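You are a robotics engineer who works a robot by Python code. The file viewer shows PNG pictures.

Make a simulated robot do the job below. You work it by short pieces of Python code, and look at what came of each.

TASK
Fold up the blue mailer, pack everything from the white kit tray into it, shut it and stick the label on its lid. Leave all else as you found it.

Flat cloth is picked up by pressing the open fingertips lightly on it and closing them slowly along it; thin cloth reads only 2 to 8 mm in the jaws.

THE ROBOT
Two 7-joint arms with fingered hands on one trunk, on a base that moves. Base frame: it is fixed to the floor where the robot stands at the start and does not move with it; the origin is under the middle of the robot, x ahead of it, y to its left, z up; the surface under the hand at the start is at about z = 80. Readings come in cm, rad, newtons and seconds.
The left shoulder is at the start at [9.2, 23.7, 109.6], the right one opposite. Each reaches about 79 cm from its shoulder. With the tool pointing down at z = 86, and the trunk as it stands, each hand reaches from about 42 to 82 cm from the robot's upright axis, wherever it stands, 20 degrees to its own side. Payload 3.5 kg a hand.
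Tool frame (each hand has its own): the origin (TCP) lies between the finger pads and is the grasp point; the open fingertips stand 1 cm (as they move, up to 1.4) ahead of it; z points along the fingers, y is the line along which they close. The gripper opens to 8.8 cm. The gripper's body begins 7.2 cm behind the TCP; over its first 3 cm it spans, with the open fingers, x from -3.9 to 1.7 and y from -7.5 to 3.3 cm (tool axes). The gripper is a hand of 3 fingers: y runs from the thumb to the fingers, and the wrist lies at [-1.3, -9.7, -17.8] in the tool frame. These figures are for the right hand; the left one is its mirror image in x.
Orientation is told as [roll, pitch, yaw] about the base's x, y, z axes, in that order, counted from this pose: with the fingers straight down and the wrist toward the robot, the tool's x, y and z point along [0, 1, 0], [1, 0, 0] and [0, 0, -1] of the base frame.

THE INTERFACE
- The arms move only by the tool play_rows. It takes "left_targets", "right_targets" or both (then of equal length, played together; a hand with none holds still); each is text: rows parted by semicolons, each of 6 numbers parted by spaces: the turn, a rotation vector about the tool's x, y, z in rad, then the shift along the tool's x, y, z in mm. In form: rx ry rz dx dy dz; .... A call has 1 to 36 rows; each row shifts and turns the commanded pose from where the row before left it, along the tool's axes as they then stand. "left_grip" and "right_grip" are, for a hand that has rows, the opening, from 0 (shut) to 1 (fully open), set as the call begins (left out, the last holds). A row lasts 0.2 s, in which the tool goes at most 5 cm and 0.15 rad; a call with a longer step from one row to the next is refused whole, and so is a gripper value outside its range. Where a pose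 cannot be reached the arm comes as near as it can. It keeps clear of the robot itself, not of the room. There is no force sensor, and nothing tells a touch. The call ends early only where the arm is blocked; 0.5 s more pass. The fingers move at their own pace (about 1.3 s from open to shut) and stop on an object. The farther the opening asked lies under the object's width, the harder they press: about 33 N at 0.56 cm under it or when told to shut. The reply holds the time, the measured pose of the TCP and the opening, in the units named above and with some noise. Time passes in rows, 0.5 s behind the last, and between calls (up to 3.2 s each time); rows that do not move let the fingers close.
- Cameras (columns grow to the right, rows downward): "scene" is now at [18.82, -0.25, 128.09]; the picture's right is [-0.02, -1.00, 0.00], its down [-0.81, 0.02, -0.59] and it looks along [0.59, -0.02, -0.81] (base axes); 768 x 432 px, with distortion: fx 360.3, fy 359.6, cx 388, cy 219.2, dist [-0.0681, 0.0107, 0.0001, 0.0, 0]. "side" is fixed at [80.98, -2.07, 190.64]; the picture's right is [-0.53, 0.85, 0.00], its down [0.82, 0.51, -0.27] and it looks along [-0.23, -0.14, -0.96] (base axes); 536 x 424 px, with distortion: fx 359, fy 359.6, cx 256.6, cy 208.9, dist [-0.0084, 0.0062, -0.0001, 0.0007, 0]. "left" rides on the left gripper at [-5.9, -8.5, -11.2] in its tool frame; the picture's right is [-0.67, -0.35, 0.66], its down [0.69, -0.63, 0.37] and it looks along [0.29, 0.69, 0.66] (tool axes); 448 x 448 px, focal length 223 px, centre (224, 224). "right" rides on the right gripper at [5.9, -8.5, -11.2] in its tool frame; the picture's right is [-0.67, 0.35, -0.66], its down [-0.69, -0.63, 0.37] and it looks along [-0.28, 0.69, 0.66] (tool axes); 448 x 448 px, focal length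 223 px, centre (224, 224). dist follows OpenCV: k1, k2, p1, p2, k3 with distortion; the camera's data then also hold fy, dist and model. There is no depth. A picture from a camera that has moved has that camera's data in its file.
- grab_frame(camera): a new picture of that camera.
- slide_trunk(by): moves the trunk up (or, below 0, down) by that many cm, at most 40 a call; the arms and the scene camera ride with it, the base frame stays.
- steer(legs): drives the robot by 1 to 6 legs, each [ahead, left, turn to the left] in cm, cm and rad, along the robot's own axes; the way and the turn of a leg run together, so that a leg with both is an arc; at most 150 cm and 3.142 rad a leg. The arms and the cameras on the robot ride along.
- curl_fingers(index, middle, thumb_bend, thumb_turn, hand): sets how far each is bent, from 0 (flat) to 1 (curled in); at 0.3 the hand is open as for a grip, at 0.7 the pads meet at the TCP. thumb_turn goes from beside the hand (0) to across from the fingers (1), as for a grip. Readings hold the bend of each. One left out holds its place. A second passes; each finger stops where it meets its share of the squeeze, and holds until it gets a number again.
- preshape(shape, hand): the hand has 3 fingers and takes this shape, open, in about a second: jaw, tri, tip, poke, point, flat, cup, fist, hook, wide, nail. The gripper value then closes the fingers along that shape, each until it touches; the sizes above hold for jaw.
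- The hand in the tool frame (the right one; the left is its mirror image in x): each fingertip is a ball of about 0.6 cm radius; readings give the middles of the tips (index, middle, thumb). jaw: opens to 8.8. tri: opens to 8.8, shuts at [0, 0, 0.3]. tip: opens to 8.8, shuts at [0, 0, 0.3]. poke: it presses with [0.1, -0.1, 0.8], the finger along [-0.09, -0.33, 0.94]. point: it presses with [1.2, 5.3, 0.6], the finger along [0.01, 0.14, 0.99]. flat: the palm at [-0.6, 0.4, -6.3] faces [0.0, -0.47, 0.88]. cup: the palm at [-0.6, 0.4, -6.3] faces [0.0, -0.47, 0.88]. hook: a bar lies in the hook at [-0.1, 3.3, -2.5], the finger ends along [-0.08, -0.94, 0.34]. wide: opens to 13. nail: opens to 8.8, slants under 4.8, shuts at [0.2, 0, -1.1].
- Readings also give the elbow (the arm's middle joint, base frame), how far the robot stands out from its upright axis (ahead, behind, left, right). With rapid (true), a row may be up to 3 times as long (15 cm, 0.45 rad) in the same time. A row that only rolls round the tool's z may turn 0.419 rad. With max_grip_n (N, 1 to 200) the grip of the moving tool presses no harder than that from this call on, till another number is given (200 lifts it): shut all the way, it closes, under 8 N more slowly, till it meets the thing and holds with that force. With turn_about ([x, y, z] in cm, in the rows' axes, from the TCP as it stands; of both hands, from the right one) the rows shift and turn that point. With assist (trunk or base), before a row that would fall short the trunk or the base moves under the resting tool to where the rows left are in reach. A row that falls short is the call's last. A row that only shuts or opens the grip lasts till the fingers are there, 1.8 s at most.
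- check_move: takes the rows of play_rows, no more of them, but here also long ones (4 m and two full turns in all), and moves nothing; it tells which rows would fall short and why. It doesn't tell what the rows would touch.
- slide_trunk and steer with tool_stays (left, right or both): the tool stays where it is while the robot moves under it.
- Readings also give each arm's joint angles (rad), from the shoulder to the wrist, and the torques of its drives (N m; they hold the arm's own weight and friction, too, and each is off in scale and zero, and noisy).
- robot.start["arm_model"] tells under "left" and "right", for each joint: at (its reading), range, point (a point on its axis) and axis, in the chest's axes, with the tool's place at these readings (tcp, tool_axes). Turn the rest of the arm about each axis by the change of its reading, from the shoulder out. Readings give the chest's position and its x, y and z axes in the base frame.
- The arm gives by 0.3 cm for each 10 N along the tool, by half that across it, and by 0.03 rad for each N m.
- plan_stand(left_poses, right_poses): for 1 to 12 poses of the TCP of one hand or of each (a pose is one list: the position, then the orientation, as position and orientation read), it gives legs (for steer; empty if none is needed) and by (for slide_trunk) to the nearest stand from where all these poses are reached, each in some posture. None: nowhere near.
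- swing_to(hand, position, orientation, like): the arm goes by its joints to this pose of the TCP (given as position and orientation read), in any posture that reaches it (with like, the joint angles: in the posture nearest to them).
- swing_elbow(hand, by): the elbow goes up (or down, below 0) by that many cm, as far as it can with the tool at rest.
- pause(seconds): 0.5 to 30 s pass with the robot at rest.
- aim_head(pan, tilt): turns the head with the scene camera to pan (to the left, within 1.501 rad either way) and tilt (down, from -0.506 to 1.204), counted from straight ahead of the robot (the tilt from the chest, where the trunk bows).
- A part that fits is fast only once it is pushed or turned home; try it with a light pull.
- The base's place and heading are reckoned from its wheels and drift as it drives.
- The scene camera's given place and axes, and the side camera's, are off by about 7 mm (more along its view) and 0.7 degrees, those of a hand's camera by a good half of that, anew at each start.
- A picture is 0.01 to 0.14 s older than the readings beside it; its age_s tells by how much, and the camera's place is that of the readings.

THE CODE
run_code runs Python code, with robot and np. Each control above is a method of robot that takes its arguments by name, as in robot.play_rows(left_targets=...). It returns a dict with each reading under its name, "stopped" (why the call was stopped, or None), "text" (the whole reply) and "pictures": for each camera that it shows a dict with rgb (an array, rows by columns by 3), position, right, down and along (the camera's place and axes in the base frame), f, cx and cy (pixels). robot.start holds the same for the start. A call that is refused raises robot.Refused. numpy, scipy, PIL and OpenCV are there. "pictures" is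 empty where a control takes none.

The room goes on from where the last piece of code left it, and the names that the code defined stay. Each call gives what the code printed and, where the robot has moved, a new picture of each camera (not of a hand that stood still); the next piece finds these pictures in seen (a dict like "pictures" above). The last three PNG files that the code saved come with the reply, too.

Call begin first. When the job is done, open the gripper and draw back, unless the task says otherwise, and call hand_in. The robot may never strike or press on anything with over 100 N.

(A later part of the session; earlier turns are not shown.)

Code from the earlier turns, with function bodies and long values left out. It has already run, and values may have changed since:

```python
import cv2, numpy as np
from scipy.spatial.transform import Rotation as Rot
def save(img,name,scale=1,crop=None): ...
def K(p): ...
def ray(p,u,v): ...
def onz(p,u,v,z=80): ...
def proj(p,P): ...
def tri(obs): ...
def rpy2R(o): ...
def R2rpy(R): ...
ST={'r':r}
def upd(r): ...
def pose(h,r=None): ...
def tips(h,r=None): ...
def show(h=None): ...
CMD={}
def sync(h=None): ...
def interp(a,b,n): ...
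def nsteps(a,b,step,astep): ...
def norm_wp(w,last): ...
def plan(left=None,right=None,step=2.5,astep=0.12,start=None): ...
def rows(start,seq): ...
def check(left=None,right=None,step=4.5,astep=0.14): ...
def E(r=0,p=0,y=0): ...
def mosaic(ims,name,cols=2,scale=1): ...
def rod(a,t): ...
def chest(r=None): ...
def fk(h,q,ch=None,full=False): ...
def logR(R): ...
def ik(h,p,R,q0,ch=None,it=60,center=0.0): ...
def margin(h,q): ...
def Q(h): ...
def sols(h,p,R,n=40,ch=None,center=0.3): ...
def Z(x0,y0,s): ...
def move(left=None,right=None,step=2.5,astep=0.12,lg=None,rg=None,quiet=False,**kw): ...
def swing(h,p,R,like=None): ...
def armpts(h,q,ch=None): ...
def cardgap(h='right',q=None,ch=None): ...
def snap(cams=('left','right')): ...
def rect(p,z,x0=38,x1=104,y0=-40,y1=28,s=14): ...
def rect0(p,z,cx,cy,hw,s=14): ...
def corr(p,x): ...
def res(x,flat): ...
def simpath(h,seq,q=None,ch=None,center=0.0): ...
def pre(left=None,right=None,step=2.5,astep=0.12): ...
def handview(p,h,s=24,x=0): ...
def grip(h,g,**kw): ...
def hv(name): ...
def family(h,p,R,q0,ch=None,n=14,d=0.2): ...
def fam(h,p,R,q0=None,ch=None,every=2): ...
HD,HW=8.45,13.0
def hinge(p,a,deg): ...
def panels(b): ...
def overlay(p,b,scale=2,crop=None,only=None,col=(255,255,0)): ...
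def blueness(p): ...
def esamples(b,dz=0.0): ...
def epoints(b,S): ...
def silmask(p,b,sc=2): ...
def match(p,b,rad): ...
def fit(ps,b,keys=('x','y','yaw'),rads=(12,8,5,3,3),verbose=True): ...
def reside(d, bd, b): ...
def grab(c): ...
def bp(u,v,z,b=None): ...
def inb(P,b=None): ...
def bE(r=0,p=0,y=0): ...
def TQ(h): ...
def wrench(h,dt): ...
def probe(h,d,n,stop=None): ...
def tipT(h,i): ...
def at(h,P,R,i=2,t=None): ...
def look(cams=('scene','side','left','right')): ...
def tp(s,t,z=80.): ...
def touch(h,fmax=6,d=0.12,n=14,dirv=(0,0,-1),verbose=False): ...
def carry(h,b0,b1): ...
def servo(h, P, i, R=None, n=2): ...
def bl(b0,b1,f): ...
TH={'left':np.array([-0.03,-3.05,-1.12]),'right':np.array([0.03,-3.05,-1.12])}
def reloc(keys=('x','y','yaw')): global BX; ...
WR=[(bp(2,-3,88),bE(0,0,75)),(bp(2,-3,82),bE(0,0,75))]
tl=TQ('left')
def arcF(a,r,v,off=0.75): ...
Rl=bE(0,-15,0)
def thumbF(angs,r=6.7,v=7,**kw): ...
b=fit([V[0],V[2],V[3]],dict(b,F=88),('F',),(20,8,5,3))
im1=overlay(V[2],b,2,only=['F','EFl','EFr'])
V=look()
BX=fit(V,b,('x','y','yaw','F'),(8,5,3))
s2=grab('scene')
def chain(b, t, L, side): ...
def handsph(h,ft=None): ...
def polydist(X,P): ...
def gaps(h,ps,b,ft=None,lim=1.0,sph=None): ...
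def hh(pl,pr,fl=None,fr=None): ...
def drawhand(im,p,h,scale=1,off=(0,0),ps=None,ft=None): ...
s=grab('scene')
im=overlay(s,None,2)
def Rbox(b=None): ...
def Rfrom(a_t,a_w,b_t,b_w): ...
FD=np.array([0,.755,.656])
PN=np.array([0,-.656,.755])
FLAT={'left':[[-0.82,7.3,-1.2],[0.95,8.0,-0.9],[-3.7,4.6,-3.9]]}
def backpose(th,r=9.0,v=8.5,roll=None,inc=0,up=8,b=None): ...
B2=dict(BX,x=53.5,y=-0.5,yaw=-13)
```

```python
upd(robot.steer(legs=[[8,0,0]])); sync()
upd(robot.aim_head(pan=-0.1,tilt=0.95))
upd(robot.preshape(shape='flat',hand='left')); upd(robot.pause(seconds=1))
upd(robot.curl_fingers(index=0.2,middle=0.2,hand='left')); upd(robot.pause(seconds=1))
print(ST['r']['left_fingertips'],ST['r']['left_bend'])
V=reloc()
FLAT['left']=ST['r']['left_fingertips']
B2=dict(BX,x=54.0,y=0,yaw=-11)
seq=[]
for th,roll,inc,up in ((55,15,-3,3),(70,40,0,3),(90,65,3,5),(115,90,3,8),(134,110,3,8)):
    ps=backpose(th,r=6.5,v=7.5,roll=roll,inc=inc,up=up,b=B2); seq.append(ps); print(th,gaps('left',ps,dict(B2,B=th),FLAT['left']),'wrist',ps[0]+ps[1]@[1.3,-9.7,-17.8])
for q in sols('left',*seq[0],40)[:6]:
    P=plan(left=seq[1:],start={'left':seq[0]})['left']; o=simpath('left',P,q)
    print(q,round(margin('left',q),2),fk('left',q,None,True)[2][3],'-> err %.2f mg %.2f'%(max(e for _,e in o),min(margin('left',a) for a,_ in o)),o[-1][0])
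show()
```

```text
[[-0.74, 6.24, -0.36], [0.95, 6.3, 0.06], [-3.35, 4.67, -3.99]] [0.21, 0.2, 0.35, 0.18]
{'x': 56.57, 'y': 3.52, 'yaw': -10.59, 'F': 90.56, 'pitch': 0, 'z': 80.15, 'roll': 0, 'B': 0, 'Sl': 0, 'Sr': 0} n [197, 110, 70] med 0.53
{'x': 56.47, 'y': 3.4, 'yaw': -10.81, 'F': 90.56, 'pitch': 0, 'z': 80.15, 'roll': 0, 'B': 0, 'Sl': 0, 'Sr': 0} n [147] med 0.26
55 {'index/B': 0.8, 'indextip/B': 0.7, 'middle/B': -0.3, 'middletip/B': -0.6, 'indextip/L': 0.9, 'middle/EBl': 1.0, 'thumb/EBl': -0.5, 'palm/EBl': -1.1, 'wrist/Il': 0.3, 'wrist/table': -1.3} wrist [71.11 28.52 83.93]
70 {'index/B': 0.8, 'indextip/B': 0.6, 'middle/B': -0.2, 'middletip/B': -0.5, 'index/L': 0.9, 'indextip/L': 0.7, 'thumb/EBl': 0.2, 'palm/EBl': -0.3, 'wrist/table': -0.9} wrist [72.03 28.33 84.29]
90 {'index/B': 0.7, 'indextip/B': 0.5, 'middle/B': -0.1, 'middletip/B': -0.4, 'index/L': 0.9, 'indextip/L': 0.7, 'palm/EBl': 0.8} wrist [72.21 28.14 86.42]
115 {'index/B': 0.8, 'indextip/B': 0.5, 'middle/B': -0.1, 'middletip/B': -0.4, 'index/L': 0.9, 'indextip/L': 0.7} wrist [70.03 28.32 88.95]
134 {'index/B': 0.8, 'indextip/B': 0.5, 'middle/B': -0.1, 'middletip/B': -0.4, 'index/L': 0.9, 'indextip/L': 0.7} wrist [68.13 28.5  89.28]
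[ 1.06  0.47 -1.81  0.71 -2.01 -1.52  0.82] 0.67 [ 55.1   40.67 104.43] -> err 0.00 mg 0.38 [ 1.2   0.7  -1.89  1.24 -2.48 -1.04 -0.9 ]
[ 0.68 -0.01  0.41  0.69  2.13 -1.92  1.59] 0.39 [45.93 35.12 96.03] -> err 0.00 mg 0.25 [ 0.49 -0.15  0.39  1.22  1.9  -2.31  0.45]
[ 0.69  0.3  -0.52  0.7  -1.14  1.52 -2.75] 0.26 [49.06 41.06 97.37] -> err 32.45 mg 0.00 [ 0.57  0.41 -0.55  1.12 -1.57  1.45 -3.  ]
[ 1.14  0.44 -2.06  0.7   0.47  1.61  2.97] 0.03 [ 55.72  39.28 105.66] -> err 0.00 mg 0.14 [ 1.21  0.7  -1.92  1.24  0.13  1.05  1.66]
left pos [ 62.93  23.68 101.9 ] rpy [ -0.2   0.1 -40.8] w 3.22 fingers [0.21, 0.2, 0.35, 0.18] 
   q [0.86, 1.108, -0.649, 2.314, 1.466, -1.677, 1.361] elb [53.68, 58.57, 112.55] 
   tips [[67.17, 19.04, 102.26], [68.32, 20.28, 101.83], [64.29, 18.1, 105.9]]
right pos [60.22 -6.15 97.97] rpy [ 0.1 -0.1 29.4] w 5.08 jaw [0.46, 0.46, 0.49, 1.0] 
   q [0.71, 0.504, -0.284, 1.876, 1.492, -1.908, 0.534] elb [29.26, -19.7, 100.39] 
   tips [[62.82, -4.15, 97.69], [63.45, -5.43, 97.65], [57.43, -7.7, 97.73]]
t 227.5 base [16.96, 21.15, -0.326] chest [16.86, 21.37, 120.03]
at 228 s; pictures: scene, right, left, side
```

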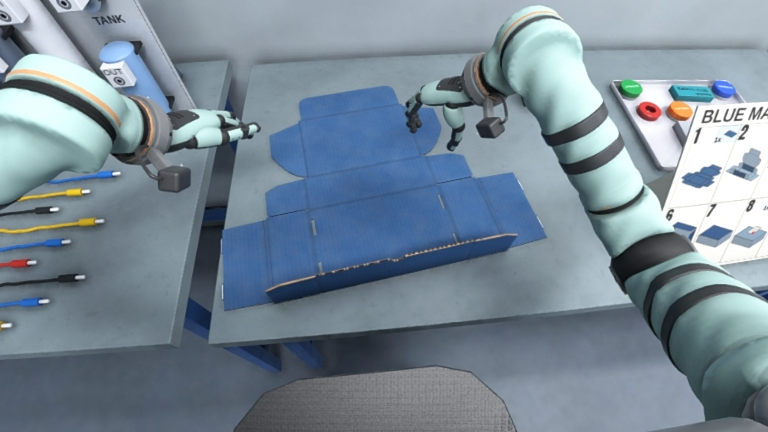

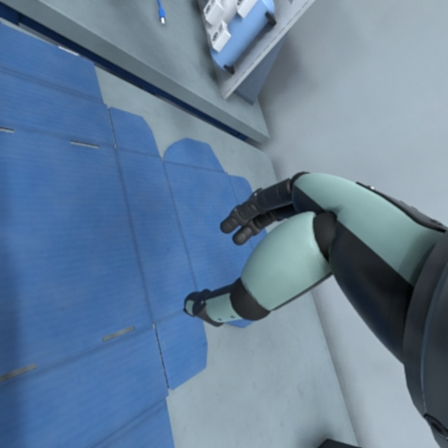

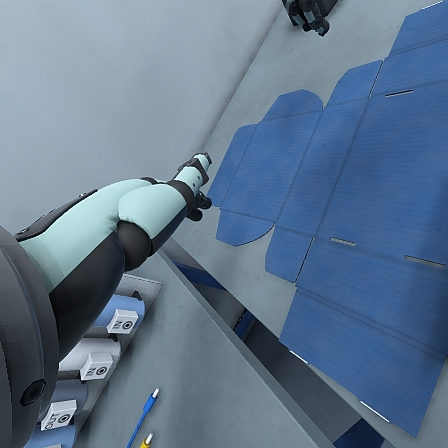

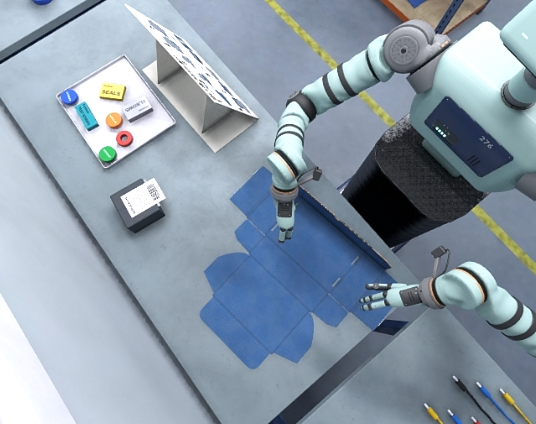

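```python
def backpose(th,r=8.5,v=7.5,roll=None,inc=0,up=10,b=None):
    t=np.radians(th); ro=np.radians(th if roll is None else roll)
    n=np.array([-np.sin(t),0,np.cos(t)]); e=np.array([np.cos(t),0,np.sin(t)])
    f=np.array([0,-1,0])+np.tan(np.radians(inc))*n-np.tan(np.radians(up))*e
    Rb=Rfrom(FD,f,PN,[-np.sin(ro),0,np.cos(ro)]); T=np.array(FLAT['left'][:2]); m=T.mean(0)
    ex=((T-m)@Rb.T@n).max()
    P=np.array([HD,v,80.15])+r*e-(0.7+ex)*n
    return at('left',bp(*P,b),Rbox(b)@Rb,t=m)
for th in (50,70,90,115,134):
    for dr,inc in ((-10,2),(-20,2),(-20,5),(0,5)):
        ps=backpose(th,roll=th+dr,inc=inc,up=11,b=B2); print(th,dr,inc,gaps('left',ps,dict(B2,B=th),FLAT['left'],0.45),'wrist',ps[0]+ps[1]@[1.3,-9.7,-17.8])
```

```text
50 -10 2 {'middle/B': 0.4, 'middletip/B': -0.0, 'middle/L': 0.4, 'middletip/L': 0.0} wrist [78.67 26.7  86.02]
50 -20 2 {'middle/B': 0.3, 'middletip/B': 0.0, 'middle/L': 0.4, 'middletip/L': 0.0} wrist [78.28 26.86 85.83]
50 -20 5 {'middle/B': 0.4, 'middletip/B': 0.0, 'middle/L': 0.4, 'middletip/L': 0.0, 'wrist/table': -0.2} wrist [79.14 26.51 85.02]
50 0 5 {'middle/B': 0.4, 'middletip/B': -0.0, 'indextip/L': 0.3, 'middle/L': 0.4, 'middletip/L': 0.0, 'wrist/table': 0.3} wrist [79.86 26.15 85.5 ]
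70 -10 2 {'middle/B': 0.4, 'middletip/B': 0.0, 'middle/L': 0.4, 'middletip/L': 0.0} wrist [76.06 27.2  89.32]
70 -20 2 {'middle/B': 0.3, 'middletip/B': -0.0, 'middle/L': 0.4, 'middletip/L': 0.0} wrist [75.77 27.35 89.  ]
70 -20 5 {'middle/B': 0.4, 'middletip/B': -0.0, 'middle/L': 0.4, 'middletip/L': 0.0} wrist [76.84 26.95 88.55]
70 0 5 {'middle/B': 0.4, 'middletip/B': -0.0, 'indextip/L': 0.3, 'middle/L': 0.4, 'middletip/L': 0.0} wrist [77.36 26.63 89.26]
90 -10 2 {'middle/B': 0.4, 'middletip/B': -0.0, 'middle/L': 0.4, 'middletip/L': 0.0} wrist [72.51 27.89 91.51]
90 -20 2 {'middle/B': 0.3, 'middletip/B': 0.0, 'middle/L': 0.4, 'middletip/L': 0.0} wrist [72.34 28.02 91.1 ]
90 -20 5 {'middle/B': 0.4, 'middletip/B': 0.0, 'middle/L': 0.4, 'middletip/L': 0.0} wrist [73.5  27.6  91.06]
90 0 5 {'middle/B': 0.4, 'middletip/B': 0.0, 'indextip/L': 0.3, 'middle/L': 0.4, 'middletip/L': 0.0} wrist [73.74 27.34 91.92]
115 -10 2 {'middle/B': 0.4, 'middletip/B': 0.0, 'middle/L': 0.4, 'middletip/L': 0.0} wrist [67.39 28.89 92.3 ]
115 -20 2 {'middle/B': 0.3, 'middletip/B': 0.0, 'middle/L': 0.4, 'middletip/L': 0.0} wrist [67.41 28.98 91.85]
115 -20 5 {'middle/B': 0.4, 'middletip/B': 0.0, 'middle/L': 0.4, 'middletip/L': 0.0} wrist [68.47 28.58 92.33]
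115 0 5 {'middle/B': 0.4, 'middletip/B': 0.0, 'indextip/L': 0.3, 'middle/L': 0.4, 'middletip/L': 0.0} wrist [68.33 28.39 93.23]
134 -10 2 {'middle/B': 0.4, 'middletip/B': 0.0, 'middle/L': 0.4, 'middletip/L': 0.0} wrist [63.55 29.63 91.37]
134 -20 2 {'middle/B': 0.3, 'middletip/B': 0.0, 'middle/L': 0.4, 'middletip/L': 0.0} wrist [63.72 29.7  90.95]
134 -20 5 {'middle/B': 0.4, 'middletip/B': -0.0, 'middle/L': 0.4, 'middletip/L': 0.0} wrist [64.56 29.34 91.77]
134 0 5 {'middle/B': 0.4, 'middletip/B': -0.0, 'indextip/L': 0.3, 'middle/L': 0.4, 'middletip/L': 0.0} wrist [64.14 29.2  92.59]
at 228 s; pictures: none, as the robot has not moved
```

```python
def tilted(b,pitch,pu):
    # blank pitched (front up) about the table line u=pu
    a=np.radians(pitch); c=bp(pu-pu*np.cos(a),0,80.15+pu*np.sin(a),b); return dict(b,x=c[0],y=c[1],z=c[2],pitch=pitch)
def entry(u,v,z,roll=15,up=7,b=None):
    Rb=Rfrom(FD,[0,-1,-np.tan(np.radians(up))],PN,[-np.sin(np.radians(roll)),0,np.cos(np.radians(roll))])
    return at('left',bp(u,v,z,b),Rbox(b)@Rb,t=np.mean(FLAT['left'][:2],0))
for pit in (0,10,20,30): print('wait',pit,gaps('left',entry(15.5,24,90,b=B2),tilted(B2,pit,39.55),FLAT['left'],2.0))
for v in (20,14,7.5):
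    ps=entry(15,v,86.3,b=B2); print('ins',v,gaps('left',ps,tilted(B2,30,39.55),FLAT['left'],3.5),ps[0]+ps[1]@[1.3,-9.7,-17.8])
ps=entry(16.4,7.5,86.5,b=B2); print('rest',gaps('left',ps,tilted(B2,-16,-8.45),FLAT['left'],1))
w=entry(15.5,24,92,b=B2)
for q in sols('left',*w,40)[:6]:
    P=plan(left=[entry(15,7.5,86.3,b=B2)]+[backpose(t,r=9,roll=t-5,inc=2,up=11,b=B2) for t in (55,90,134)],start={'left':w})['left']; o=simpath('left',P,q)
    print(q,round(margin('left',q),2),fk('left',q,None,True)[2][3],'-> err %.2f mg %.2f'%(max(e for _,e in o),min(margin('left',a) for a,_ in o)),o[-1][0])
```

```text
wait 0 {}
wait 10 {}
wait 20 {}
wait 30 {}
ins 20 {'middle/table': 3.4, 'palm/table': 3.5, 'flange/table': 3.2, 'wrist/table': 0.9} [76.68 40.24 86.14]
ins 14 {'middle/table': 3.4, 'palm/table': 3.5, 'flange/table': 3.2, 'wrist/table': 0.9} [75.54 34.35 86.14]
ins 7.5 {'middle/table': 3.4, 'palm/table': 3.5, 'flange/table': 3.2, 'wrist/table': 0.9} [74.3  27.97 86.14]
rest {'middle/B': 0.2, 'middletip/B': -0.1, 'index/L': 0.3, 'indextip/L': 0.2, 'middle/L': 0.2, 'middletip/L': -0.1, 'thumb/L': 0.8, 'palm/EBl': 0.4, 'thumb/Wl': -0.9, 'palm/Wl': 1.0}
[ 1.1   0.85 -1.76  0.8  -2.05 -1.82  1.13] 0.76 [ 56.8   50.32 110.23] -> err 68.97 mg 0.00 [ 1.2   0.1  -0.73  0.03 -1.75 -2.86  1.17]
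[ 0.96  0.85 -1.4   0.8  -2.38 -1.75  1.22] 0.49 [ 55.44  51.57 108.01] -> err 70.84 mg 0.00 [ 1.21  0.08 -0.72  0.03 -1.73 -2.86  1.21]
[ 0.69  0.64 -0.42  0.79 -1.23  1.86 -2.7 ] 0.31 [ 51.57  50.26 101.34] -> err 31.26 mg 0.00 [ 0.43  0.52 -0.57  1.49 -1.57  1.11 -3.  ]
[ 0.67  0.34  0.35  0.79  2.57 -2.26  2.01] 0.3 [49.95 44.41 98.22] -> err 12.38 mg 0.00 [ 0.4  -0.4   0.57  1.56  1.72 -2.42  0.22]
[ 0.8   0.16  0.91  0.79  2.4  -2.76  2.38] 0.1 [50.51 39.32 98.88] -> err 4.90 mg 0.00 [ 0.4  -0.4   0.57  1.56  1.72 -2.42  0.22]
[ 1.22  0.8  -2.11  0.8   0.19  1.93  2.98] 0.02 [ 57.9   48.37 111.95] -> err 3.06 mg 0.00 [ 0.65  0.78 -1.02  1.57 -0.95  0.71  2.23]
at 228 s; pictures: none, as the robot has not moved
```

```python
move(left=[CMD['left'][0]+[0,0,6]],right=[CMD['right'][0]+[-3,3,6]],quiet=True)
upd(robot.slide_trunk(by=-6)); sync(); show()
B2=dict(BX,x=53.0,y=0.3,yaw=-11)
w=entry(15.5,24,92,5,b=B2)
for q in sols('left',*w,40)[:6]:
    P=plan(left=[entry(15,7.5,86.5,5,b=B2),entry(16.4,7.5,86.5,5,b=B2)]+[backpose(t,r=9,roll=t-5,inc=2,up=11,b=B2) for t in (55,90,134)],start={'left':w})['left']; o=simpath('left',P,q)
    print(q,round(margin('left',q),2),fk('left',q,None,True)[2][3],'-> err %.2f mg %.2f'%(max(e for _,e in o),min(margin('left',a) for a,_ in o)),o[-1][0])
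```

```text
left pos [ 62.91  23.39 101.96] rpy [ -0.1   0.1 -40.8] w 3.22 fingers [0.21, 0.2, 0.35, 0.18] 
   q [1.309, 1.372, -0.869, 2.393, 1.672, -1.524, 1.454] elb [55.93, 59.76, 117.19] 
   tips [[67.07, 18.86, 102.33], [68.3, 19.99, 101.89], [64.26, 17.81, 105.95]]
right pos [57.12 -3.36 98.13] rpy [-0.1 -0.3 29.3] w 5.09 jaw [0.46, 0.46, 0.49, 1.0] 
   q [1.161, 1.065, -0.789, 2.157, 1.649, -1.436, 0.869] elb [30.61, -29.96, 109.5] 
   tips [[59.73, -1.36, 97.87], [60.54, -2.57, 97.9], [54.27, -4.95, 97.93]]
t 229.9 base [16.97, 21.15, -0.326] chest [18.94, 20.74, 113.92]
[ 0.52  0.61 -0.03  1.29 -1.42  1.72 -2.1 ] 0.9 [48.88 52.55 91.56] -> err 20.30 mg 0.00 [ 0.47  0.71 -0.6   1.85 -1.57  0.94 -3.  ]
[ 0.56  0.83 -0.35  1.29 -1.01  1.52 -2.19] 0.81 [50.5  56.3  95.38] -> err 20.30 mg 0.00 [ 0.47  0.71 -0.6   1.85 -1.57  0.94 -3.  ]
[ 1.26  1.17 -1.77  1.31 -2.14 -1.52  1.11] 0.73 [ 58.05  56.   110.76] -> err 0.01 mg 0.00 [ 1.14  1.05 -1.56  1.89 -2.86 -0.39 -1.27]
[ 0.79  1.09 -0.94  1.3  -0.41  1.4  -2.49] 0.51 [ 53.95  58.64 102.81] -> err 20.30 mg 0.00 [ 0.47  0.71 -0.6   1.85 -1.57  0.94 -3.  ]
[ 0.53  0.46  0.18  1.29  2.65 -1.9   2.27] 0.21 [48.18 49.1  89.69] -> err 0.00 mg 0.20 [ 0.29 -0.2   0.21  1.86  1.88 -2.22  0.47]
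[ 1.61  1.01 -2.44  1.3   0.42  1.83  3.  ] 0.0 [ 60.86  50.01 115.44] -> err 0.05 mg 0.00 [ 1.42  1.01 -1.94  1.89  0.69  0.53  1.09]
at 230 s; pictures: scene, right, side
```

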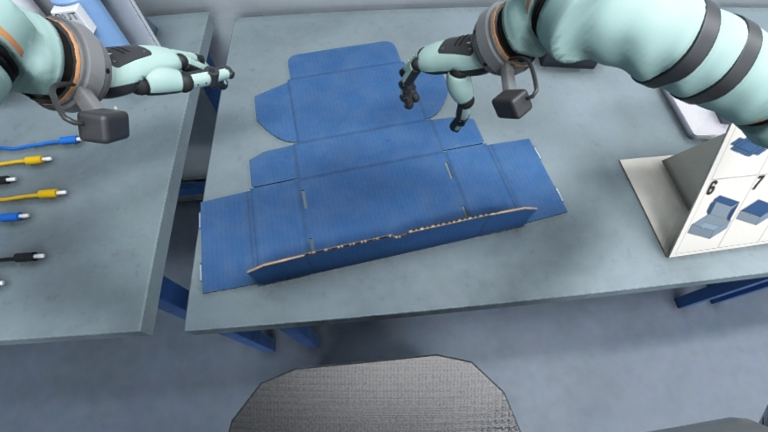

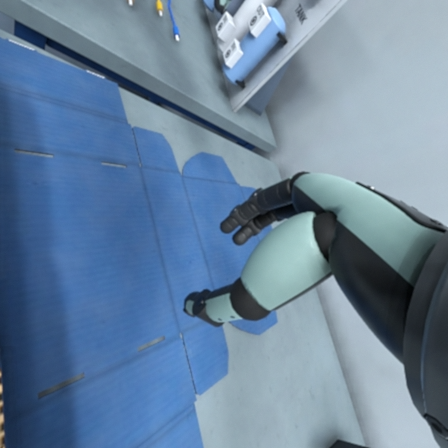

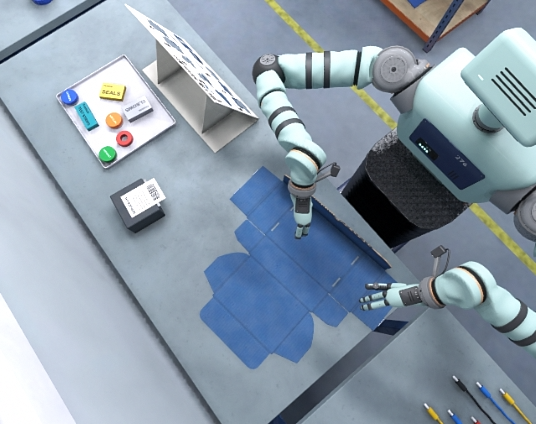

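```python
def jsweep(h,q1,q0=None):
    q0=Q(h) if q0 is None else q0; N,C,r=handsph(h); lo=np.full(3,1e9);hi=-lo; cg=1e9
    for t in np.linspace(0,1,25):
        q=q0+(q1-q0)*t; p,R=fk(h,q); X=p+C@R.T; lo=np.minimum(lo,(X-r[:,None]).min(0)); hi=np.maximum(hi,(X+r[:,None]).max(0)); cg=min(cg,cardgap(h,q))
    print('sweep',lo,hi,'card %.1f'%cg)
pw=(w[0]+[-8,2,14],w[1])
q1,e=ik('left',*pw,[1.4,1.3,-1.77,1.5,-2.14,-1.52,1.11],None,100,0.1); print(q1,e,fk('left',q1,None,True)[2][3]); jsweep('left',q1)
```

```text
[ 1.42  1.64 -1.68  1.94 -2.29 -1.21  1.14] 5.8182769607740166e-08 [ 50.81  64.26 119.99]
sweep [ 49.53  17.53 100.76] [ 84.78  51.66 127.84] card 62.0
at 230 s; pictures: none, as the robot has not moved
```

```python
swing('left',*pw,like=q1)
upd(robot.aim_head(pan=0.0,tilt=0.8))
V=look(); BX=fit(V,BX)
WR=[(bp(-8.45,-2.5,94),bE(0,0,0)),(bp(-8.5,-2.5,85),bE(0,0,0))]
pre(right=WR,left=[w])
move(left=[w],right=WR,rg=0.4); show(); print(cardgap())
```

```text
Traceback (most recent call last):
  File "code58", line 2, in <module>
    swing('left',*pw,like=q1)
    ~~~~~^^^^^^^^^^^^^^^^^^^^
  File "code15", line 5, in swing
    r=upd(robot.swing_to(**a)); sync(h)
          ~~~~~~~~~~~~~~^^^^^
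Refused: it found no way there; nothing moved
at 230 s; pictures: scene, side
```

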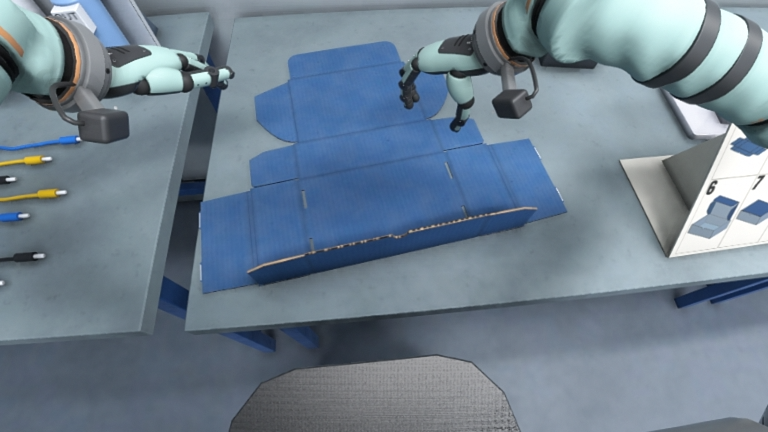

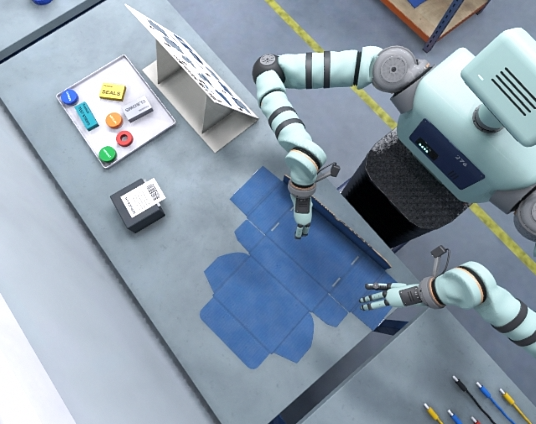

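```python
def jswing(h,q1,n=3,last=None):
    q0=Q(h)
    for i in range(1,n+1):
        q=q0+(q1-q0)*i/n; p,R=fk(h,q)
        if i==n and last is not None: p,R=last
        swing(h,p,R,like=q)
jswing('left',q1,3,pw)
upd(robot.aim_head(pan=0.0,tilt=0.8))
V=look(); BX=fit(V,BX)
WR=[(bp(-8.45,-2.5,94),bE(0,0,0)),(bp(-8.5,-2.5,85),bE(0,0,0))]
sync();pre(right=WR,left=[w]);check(right=WR,left=[w])
```

```text
left swung to [ 81.46  29.76 114.17] [ 62.1 -38.3 -58.3] q [1.269, 1.45, -1.037, 2.25, 0.37, -1.422, 1.302] elb [54.52, 61.43, 117.38]
left swung to [ 77.03  29.28 124.86] [ 138.5  -11.1 -100.2] q [1.269, 1.536, -1.295, 2.098, -0.995, -1.286, 1.213] elb [52.42, 62.88, 118.93]
left swung to [ 65.39  27.06 110.85] [-172.7   47.7  -96.1] q [1.321, 1.618, -1.6, 1.927, -2.307, -1.21, 1.131] elb [50.54, 64.57, 120.03]
{'x': 56.5, 'y': 3.58, 'yaw': -10.6, 'F': 90.56, 'pitch': 0, 'z': 80.15, 'roll': 0, 'B': 0, 'Sl': 0, 'Sr': 0} n [189, 159, 65, 74] med 0.33
pre left maxerr 0.00 min margin 0.56 card 69.8 qend [ 1.15  1.14 -1.63  1.27 -2.24 -1.5   1.16]
pre right maxerr 2.26 min margin 0.00 card 8.0 qend [ 1.04  0.8  -1.34  2.43  1.07 -2.06  2.31]
right hand would fall short: row 5 (row 5: joint 4 at its end (1 is at the shoulder); short by 1.9 cm and 0.105 rad; another posture of the arm reaches the last pose; with assist the robot looks for a place from which the rows are in reach)
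left fingertips at the last pose, as now bent (base frame): [[73.6, 21.0, 91.9], [71.9, 20.8, 91.8], [77.0, 24.0, 90.8]]
right fingertips at the last pose, as now bent (base frame): [[50.9, 2.5, 84.8], [50.7, 1.0, 84.8], [44.4, 3.2, 84.9]]
at 237 s; pictures: scene, left, side
```

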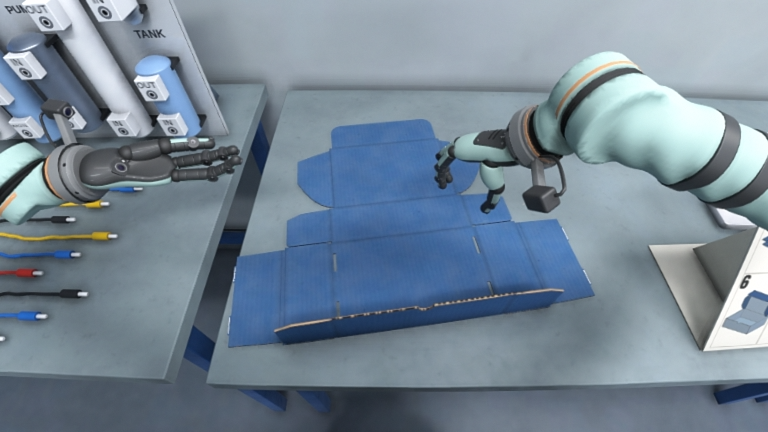

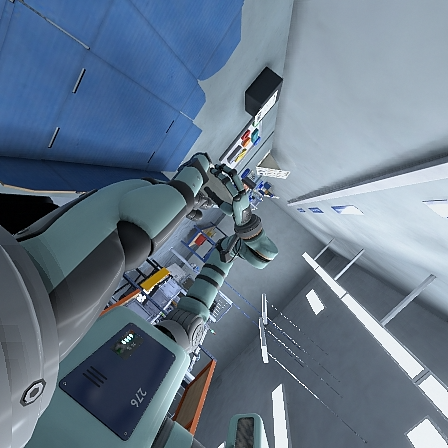

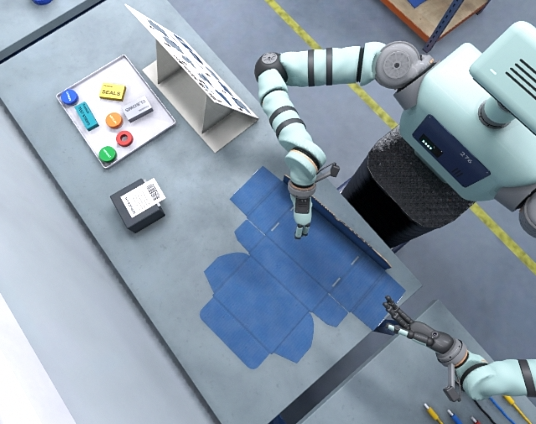

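```python
move(right=[CMD['right'][0]+[3,10,3]],quiet=True)
upd(robot.steer(legs=[[-1.5,0,0],[0,0,-0.27]])); sync(); print(cardgap())
upd(robot.aim_head(pan=0.2,tilt=0.8))
V=reloc(); show()
B2=dict(BX,x=BX['x']-1.5,y=BX['y']-3)
w=entry(15.5,24,92,5,b=B2)
WR=[(bp(-8.45,-2.5,93),bE(0,8,0)),(bp(-8.5,-2.5,85),bE(0,8,0))]
pre(right=WR,left=[w]);check(right=WR,left=[w])
```

```text
15.144857623979348
{'x': 56.46, 'y': 3.52, 'yaw': -10.39, 'F': 90.56, 'pitch': 0, 'z': 80.15, 'roll': 0, 'B': 0, 'Sl': 0, 'Sr': 0} n [185, 61, 117] med 0.36
{'x': 56.55, 'y': 3.55, 'yaw': -10.62, 'F': 90.56, 'pitch': 0, 'z': 80.15, 'roll': 0, 'B': 0, 'Sl': 0, 'Sr': 0} n [156] med 0.25
left pos [ 63.69  14.41 110.76] rpy [-172.7   47.6 -111.6] w 3.22 fingers [0.21, 0.2, 0.35, 0.18] 
   q [1.356, 1.646, -1.604, 1.951, -2.307, -1.203, 1.147] elb [59.01, 54.33, 119.97] 
   tips [[62.95, 10.49, 106.06], [61.26, 10.85, 106.07], [67.05, 12.5, 104.93]]
right pos [ 53.29  -3.99 100.9 ] rpy [ 0.  -0.2 13.9] w 5.09 jaw [0.46, 0.46, 0.49, 1.0] 
   q [1.41, 0.787, -0.939, 2.039, 1.613, -1.557, 1.129] elb [24.69, -27.36, 111.69] 
   tips [[56.33, -2.75, 100.63], [56.8, -4.13, 100.66], [50.12, -4.76, 100.71]]
t 241.9 base [15.56, 21.57, -0.591] chest [17.28, 20.94, 114.0]
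pre left maxerr 0.00 min margin 0.58 card 58.8 qend [ 1.01  1.49 -1.68  1.41 -2.02 -1.62  1.06]
pre right maxerr 0.00 min margin 0.31 card 12.7 qend [ 1.31  0.57 -1.36  2.14  1.27 -1.79  1.99]
every row is in reach
left fingertips at the last pose, as now bent (base frame): [[75.4, 21.5, 92.0], [73.7, 21.3, 91.9], [78.8, 24.5, 90.9]]
right fingertips at the last pose, as now bent (base frame): [[50.8, 2.6, 84.3], [50.7, 1.1, 84.2], [44.4, 3.3, 85.3]]
at 242 s; pictures: scene, right, left, side
```

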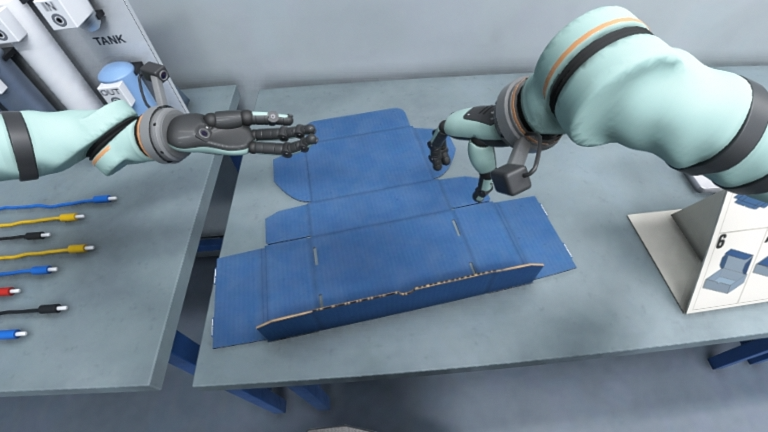

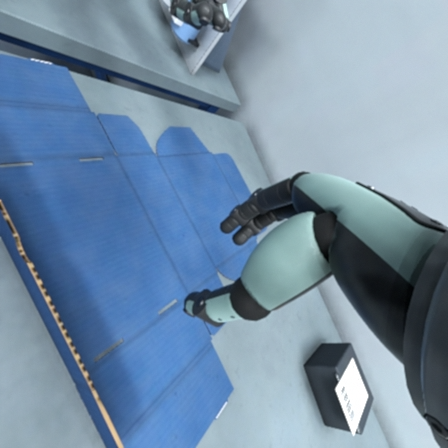

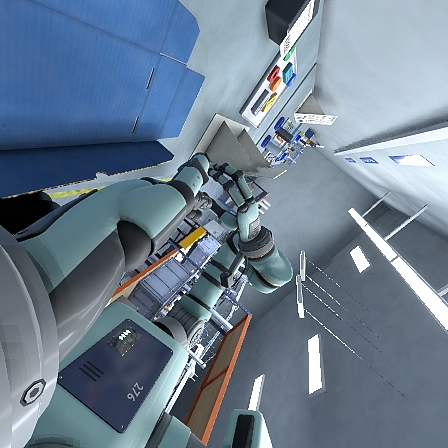

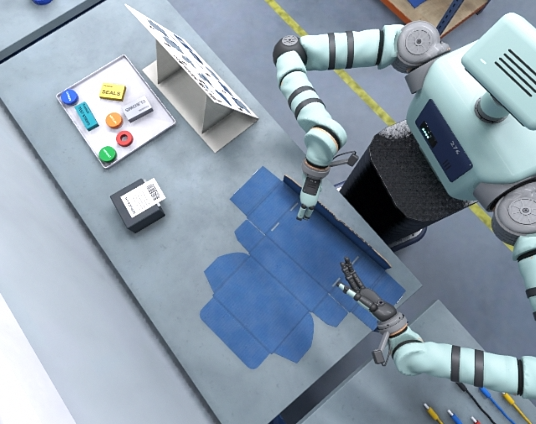

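```python
WR=[(bp(-8.45,0,93),bE(0,5,0)),(bp(-8.5,0,85),bE(0,5,0))]
move(left=[w],right=WR,rg=0.35)
grip('right',0.0,max_grip_n=20); print(ST['r']['right_gripper_width'],ST['r']['right_fingertips'])
def T_of(b): return panels(b)[1]['floor']
G0=np.linalg.inv(T_of(BX))@np.block([[CMD['right'][1],CMD['right'][0][:,None]],[np.array([[0,0,0,1.]])]])
def held(b,G=None): T=T_of(b)@(G0 if G is None else G); return (T[:3,3],T[:3,:3])
move(right=[held(tilted(BX,2,39.55)),held(tilted(B2,7,39.55))],step=1,astep=0.04)
V=look(); b=fit(V,tilted(B2,7,39.55),('x','y','z','yaw','pitch','roll','B','L','F'),(12,8,5,3))
save(overlay(V[0],b,2),'a.png')
```

```text
left at [75.   25.56 96.76] err [-0.01  0.16  0.01] rot err [-0.2 -0.2 -0.3] w 3.22 elb [59.91, 54.04, 112.8] mg 0.82
right at [48.11  5.08 85.17] err [0.01 0.03 0.17] rot err [-0.   0.1  0.2] w 3.01 elb [29.72, -21.31, 105.32] mg 0.38
0.01 [[0.35, 0.38, 0.29], [-0.98, 0.41, 0.27], [-0.01, -0.7, 0.24]]
right at [47.55  1.95 90.76] err [ 0.01  0.07 -0.06] rot err [-0.1 -0.3 -0. ] w 0.01 elb [29.06, -24.38, 110.61] mg 0.36
{'x': 55.23, 'y': 1.04, 'yaw': -7.1, 'F': 89.41, 'pitch': 8.64, 'z': 84.6, 'roll': -0.03, 'B': 0.68, 'Sl': 0, 'Sr': 0, 'L': 3.58} n [149, 166, 126, 141] med 0.35
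at 249 s; pictures: scene, right, left, side, a.png
```

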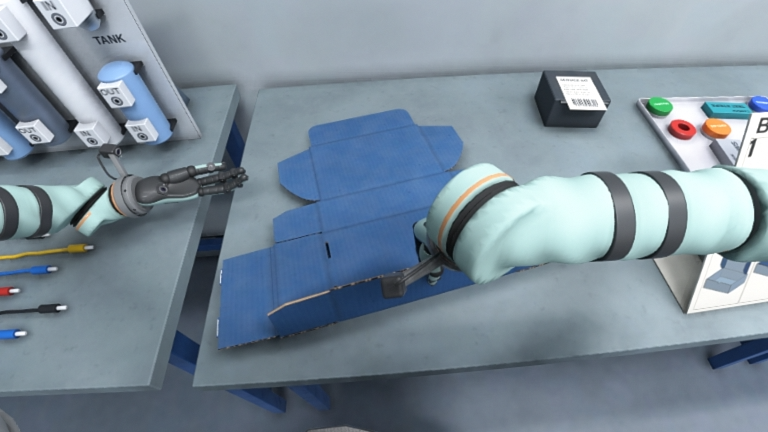

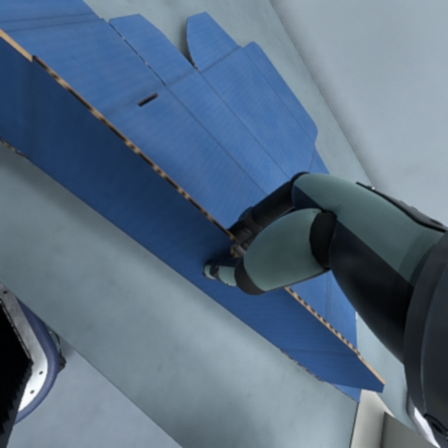

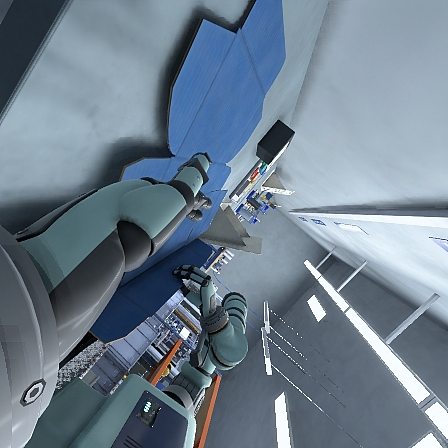

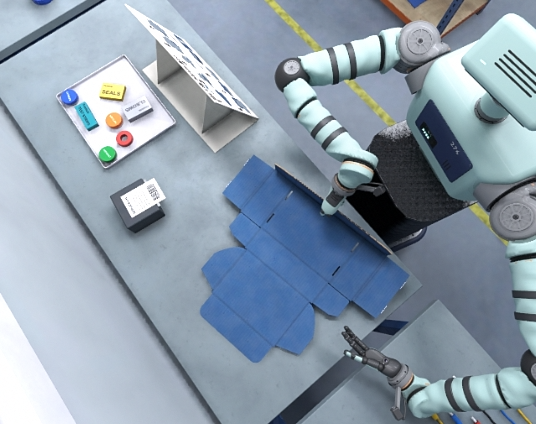

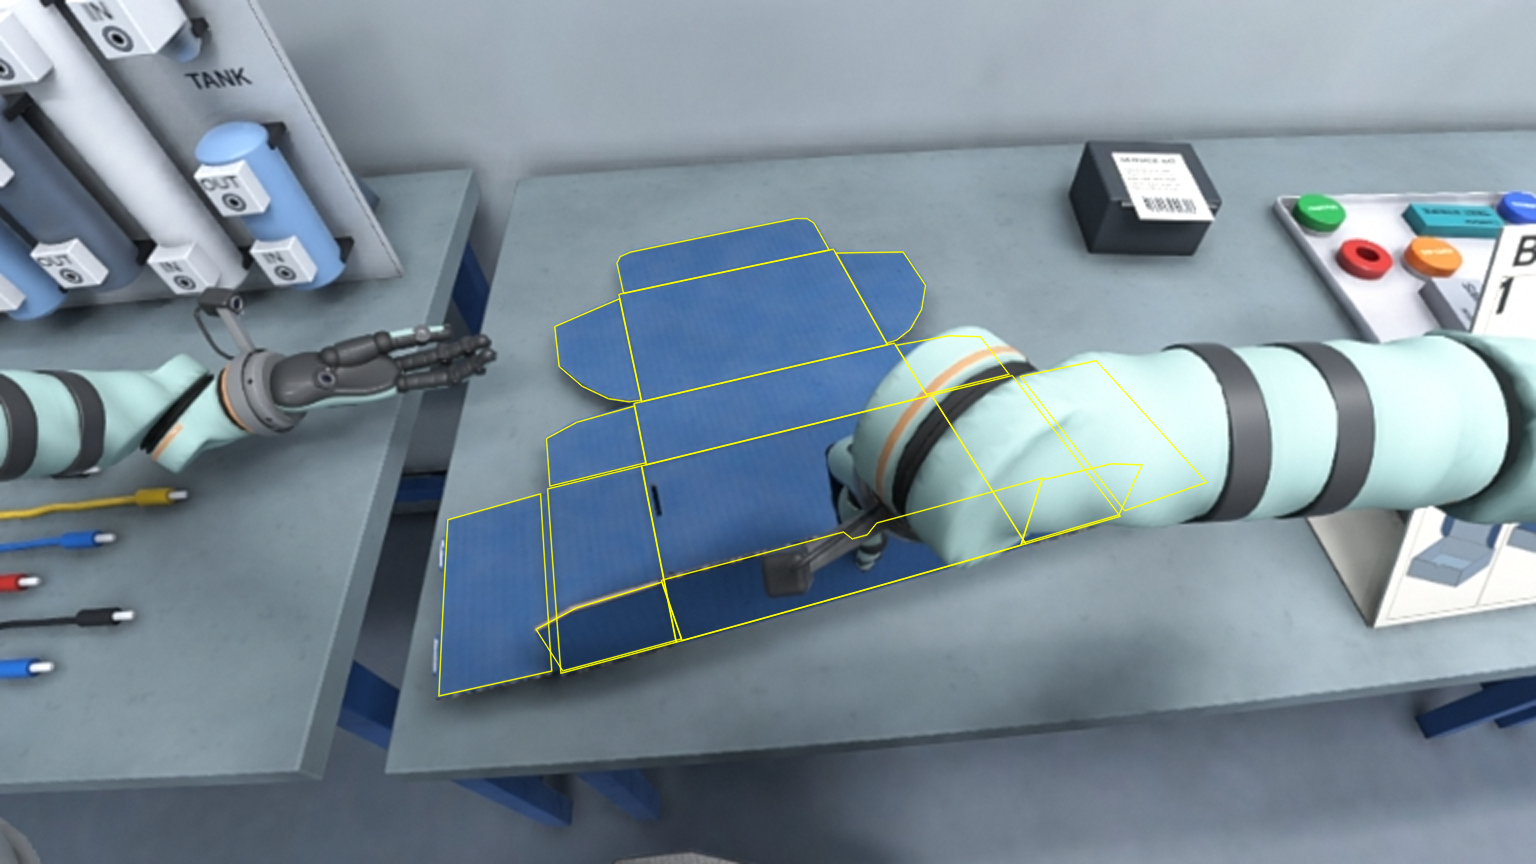

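```python
B2=dict(BX,x=55.4,y=3.3,yaw=-10.4)
WL=[entry(15.5,25,90,5,b=B2)]
move(left=WL,quiet=True)
WR=[held(tilted(B2,a,39.55)) for a in (12,20,28)]
pre(right=WR); move(right=WR,step=1.5,astep=0.05)
V=look(); b=fit(V,dict(tilted(B2,28,39.55),L=4,B=1),('x','y','z','yaw','pitch','roll','B','L','F','T'),(12,8,5,3))
for v in (20,14,7.5):
    ps=entry(15,v,86.5,5,b=B2); print('ins',v,gaps('left',ps,b,None,3))
save(overlay(V[0],b,2),'a.png')
```

```text
pre right maxerr 0.00 min margin 0.40 card 14.4 qend [ 1.91  0.44 -1.18  1.42  2.41 -2.07  1.68]
right at [ 54.91   3.54 107.17] err [0.1  0.13 0.18] rot err [ 0.1 -0.4  0. ] w 0.01 elb [34.46, -16.79, 122.66] mg 0.46
{'x': 59.71, 'y': 2.82, 'yaw': -11.4, 'F': 89.52, 'pitch': 30.88, 'z': 98.68, 'roll': -0.65, 'B': 2.36, 'Sl': 0, 'Sr': 0, 'L': 2.57, 'T': 0.18} n [164, 190, 228, 145] med 0.56
ins 20 {'wrist/table': 1.3}
ins 14 {'wrist/table': 1.3}
ins 7.5 {'thumb/EBl': 2.6, 'palm/EBl': 3.0, 'thumb/Wl': 2.8, 'wrist/table': 1.3}
at 254 s; pictures: scene, right, left, side, a.png
```

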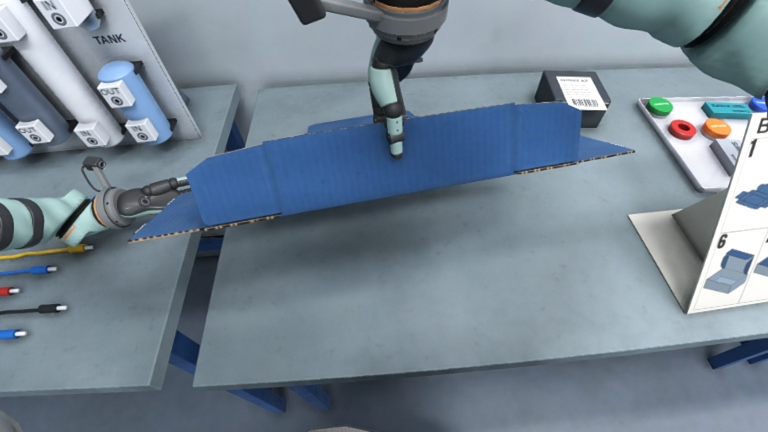

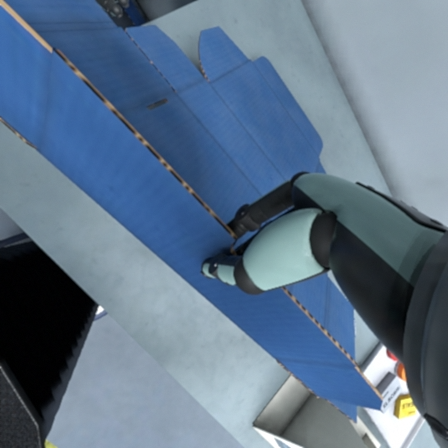

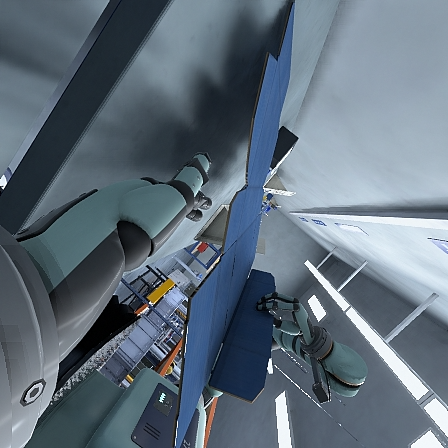

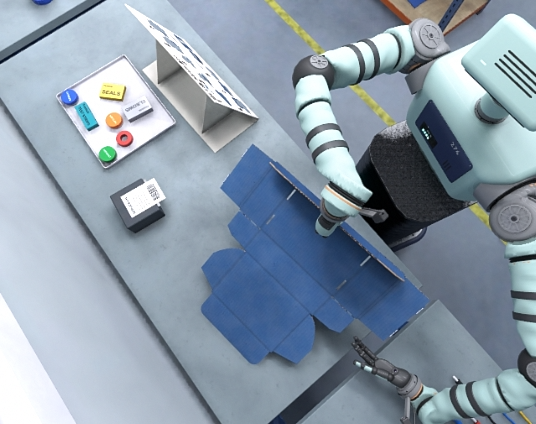

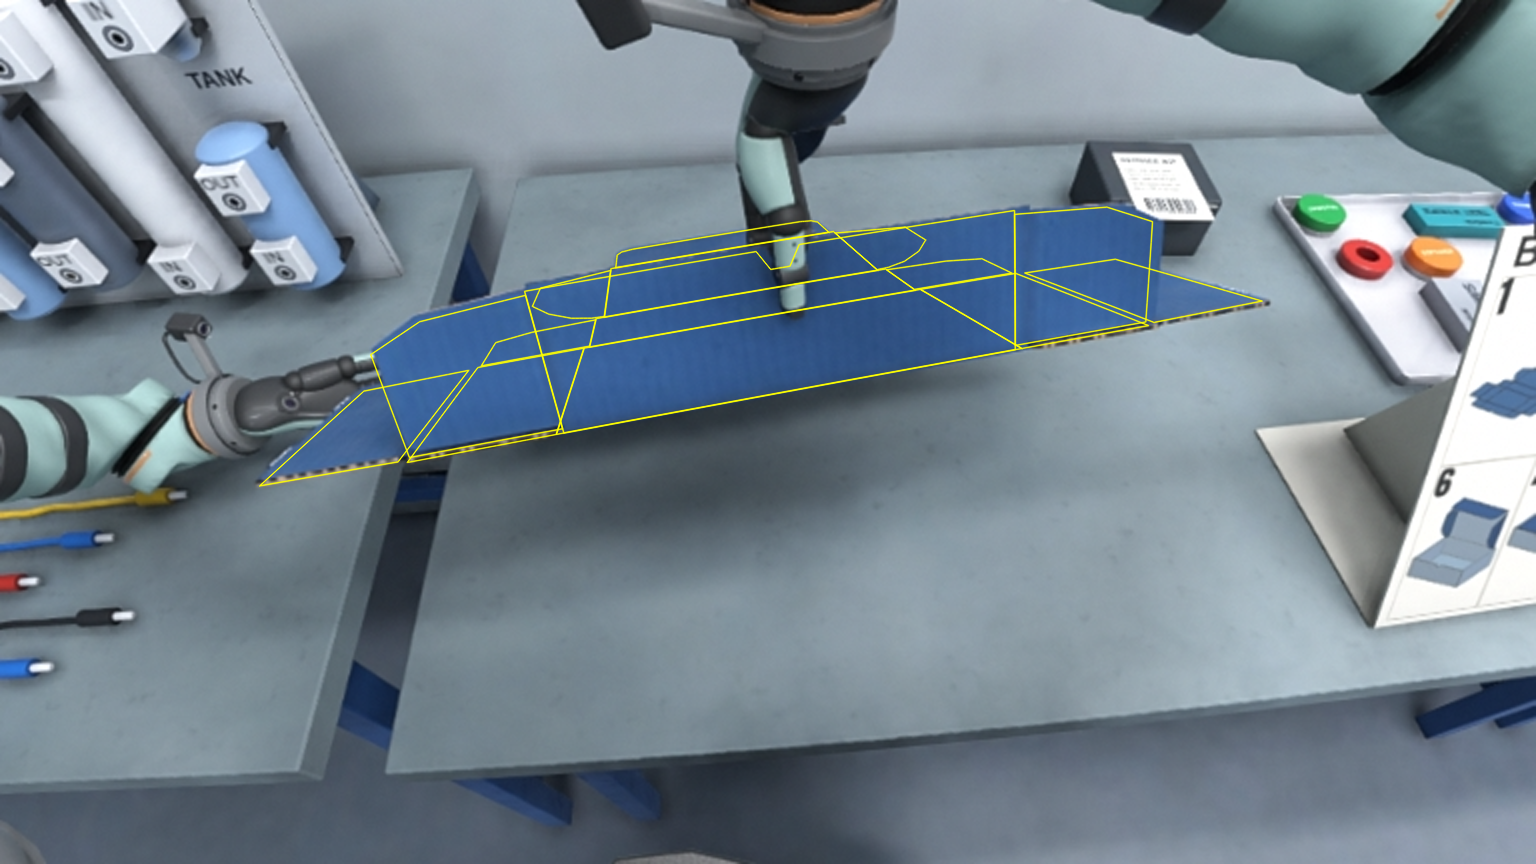

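```python
B2=dict(B2,yaw=-11.2,y=3.6)
WL=[entry(15.5,22,86.6,5,b=B2),entry(16,6.5,86.6,5,b=B2),entry(18,6.5,86.6,5,b=B2)]
print(gaps('left',WL[-1],b,None,3)); pre(left=WL); move(left=WL,step=1.5)
def onfinger(pitch,uc,zc=87.3,um=17.3,bb=None):
    a=np.radians(pitch); c=bp(uc-um*np.cos(a),0,zc+um*np.sin(a),bb or B2); return dict(bb or B2,x=c[0],y=c[1],z=c[2],pitch=pitch)
print(onfinger(19,18),tilted(B2,19,39.55))
st=[(19,18),(10,17.6),(0,17.2),(-8,16.8),(-14,16.5)]
WR=[held(onfinger(*s_)) for s_ in st]; WL=[entry(u,6.5,86.6,5,b=B2) for _,u in st]
WR=[(p,Rbox(B2)@Rot.from_euler('y',max(0,-s_[0])*0.4,degrees=True).as_matrix()@Rbox(B2).T@R) for (p,R),s_ in zip(WR,st)]
pre(right=WR); move(left=WL,right=WR,step=1.2,astep=0.05)
V=look(); b=fit(V,onfinger(*st[-1]),('x','y','z','yaw','pitch','roll','B','L','F','Wl'),(12,8,5,3))
save(overlay(V[0],b,2),'a.png'); print(ST['r']['left_fingertips']); print(panels(b)[0]['floor'])
```

```text
{'thumb/B': 2.9, 'index/L': 2.8, 'indextip/L': 2.7, 'thumb/L': 1.7, 'thumbtip/L': 2.4, 'thumb/EBl': 2.0, 'palm/EBl': 2.6, 'flange/EBl': 1.8, 'thumb/Wl': 1.1, 'thumbtip/Wl': 2.8, 'palm/Wl': 2.6, 'wrist/table': 1.4}
pre left maxerr 0.00 min margin 0.79 card 59.9 qend [ 1.08  1.1  -1.65  1.22 -2.07 -1.35  0.92]
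left at [74.86 10.67 91.36] err [0.01 0.13 0.01] rot err [-0.3 -0.1  0. ] w 3.22 elb [63.3, 44.88, 106.85] mg 0.81
{'x': np.float64(57.01124693930791), 'y': np.float64(3.280964514835305), 'yaw': -11.2, 'F': 90.55587949491313, 'pitch': 19, 'z': np.float64(92.93232907210881), 'roll': 0, 'B': 0, 'Sl': 0, 'Sr': 0} {'x': np.float64(57.513703640103216), 'y': np.float64(3.181475408974638), 'yaw': -11.2, 'F': 90.55587949491313, 'pitch': 19, 'z': np.float64(93.02622050878055), 'roll': 0, 'B': 0, 'Sl': 0, 'Sr': 0}
pre right maxerr 0.00 min margin 0.22 card 13.3 qend [ 1.4   0.5  -1.54  2.29  1.09 -1.93  2.34]
left at [73.37 10.79 91.37] err [-0.01 -0.04  0.02] rot err [-0.4 -0.  -0. ] w 3.22 elb [63.29, 45.86, 107.2] mg 0.81
right at [46.    5.59 85.83] err [0.12 0.1  0.07] rot err [ 0.1 -0.1 -0. ] w 0.01 elb [29.92, -21.62, 106.52] mg 0.23
{'x': 54.64, 'y': 3.74, 'yaw': -14.15, 'F': 97.17, 'pitch': -15.89, 'z': 83.41, 'roll': 2.71, 'B': -7.66, 'Sl': 0, 'Sr': 0, 'L': 5.72, 'Wl': 1.62} n [162, 164, 247, 121] med 0.46
[[-0.66, 6.21, -0.43], [0.89, 6.51, 0.0], [-3.35, 4.67, -3.99]]
[[ 43.75  -6.91  80.5 ]
 [ 49.77  18.36  81.69]
 [ 65.53  14.39  86.31]
 [ 59.51 -10.88  85.13]]
at 262 s; pictures: scene, right, left, side, a.png
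```

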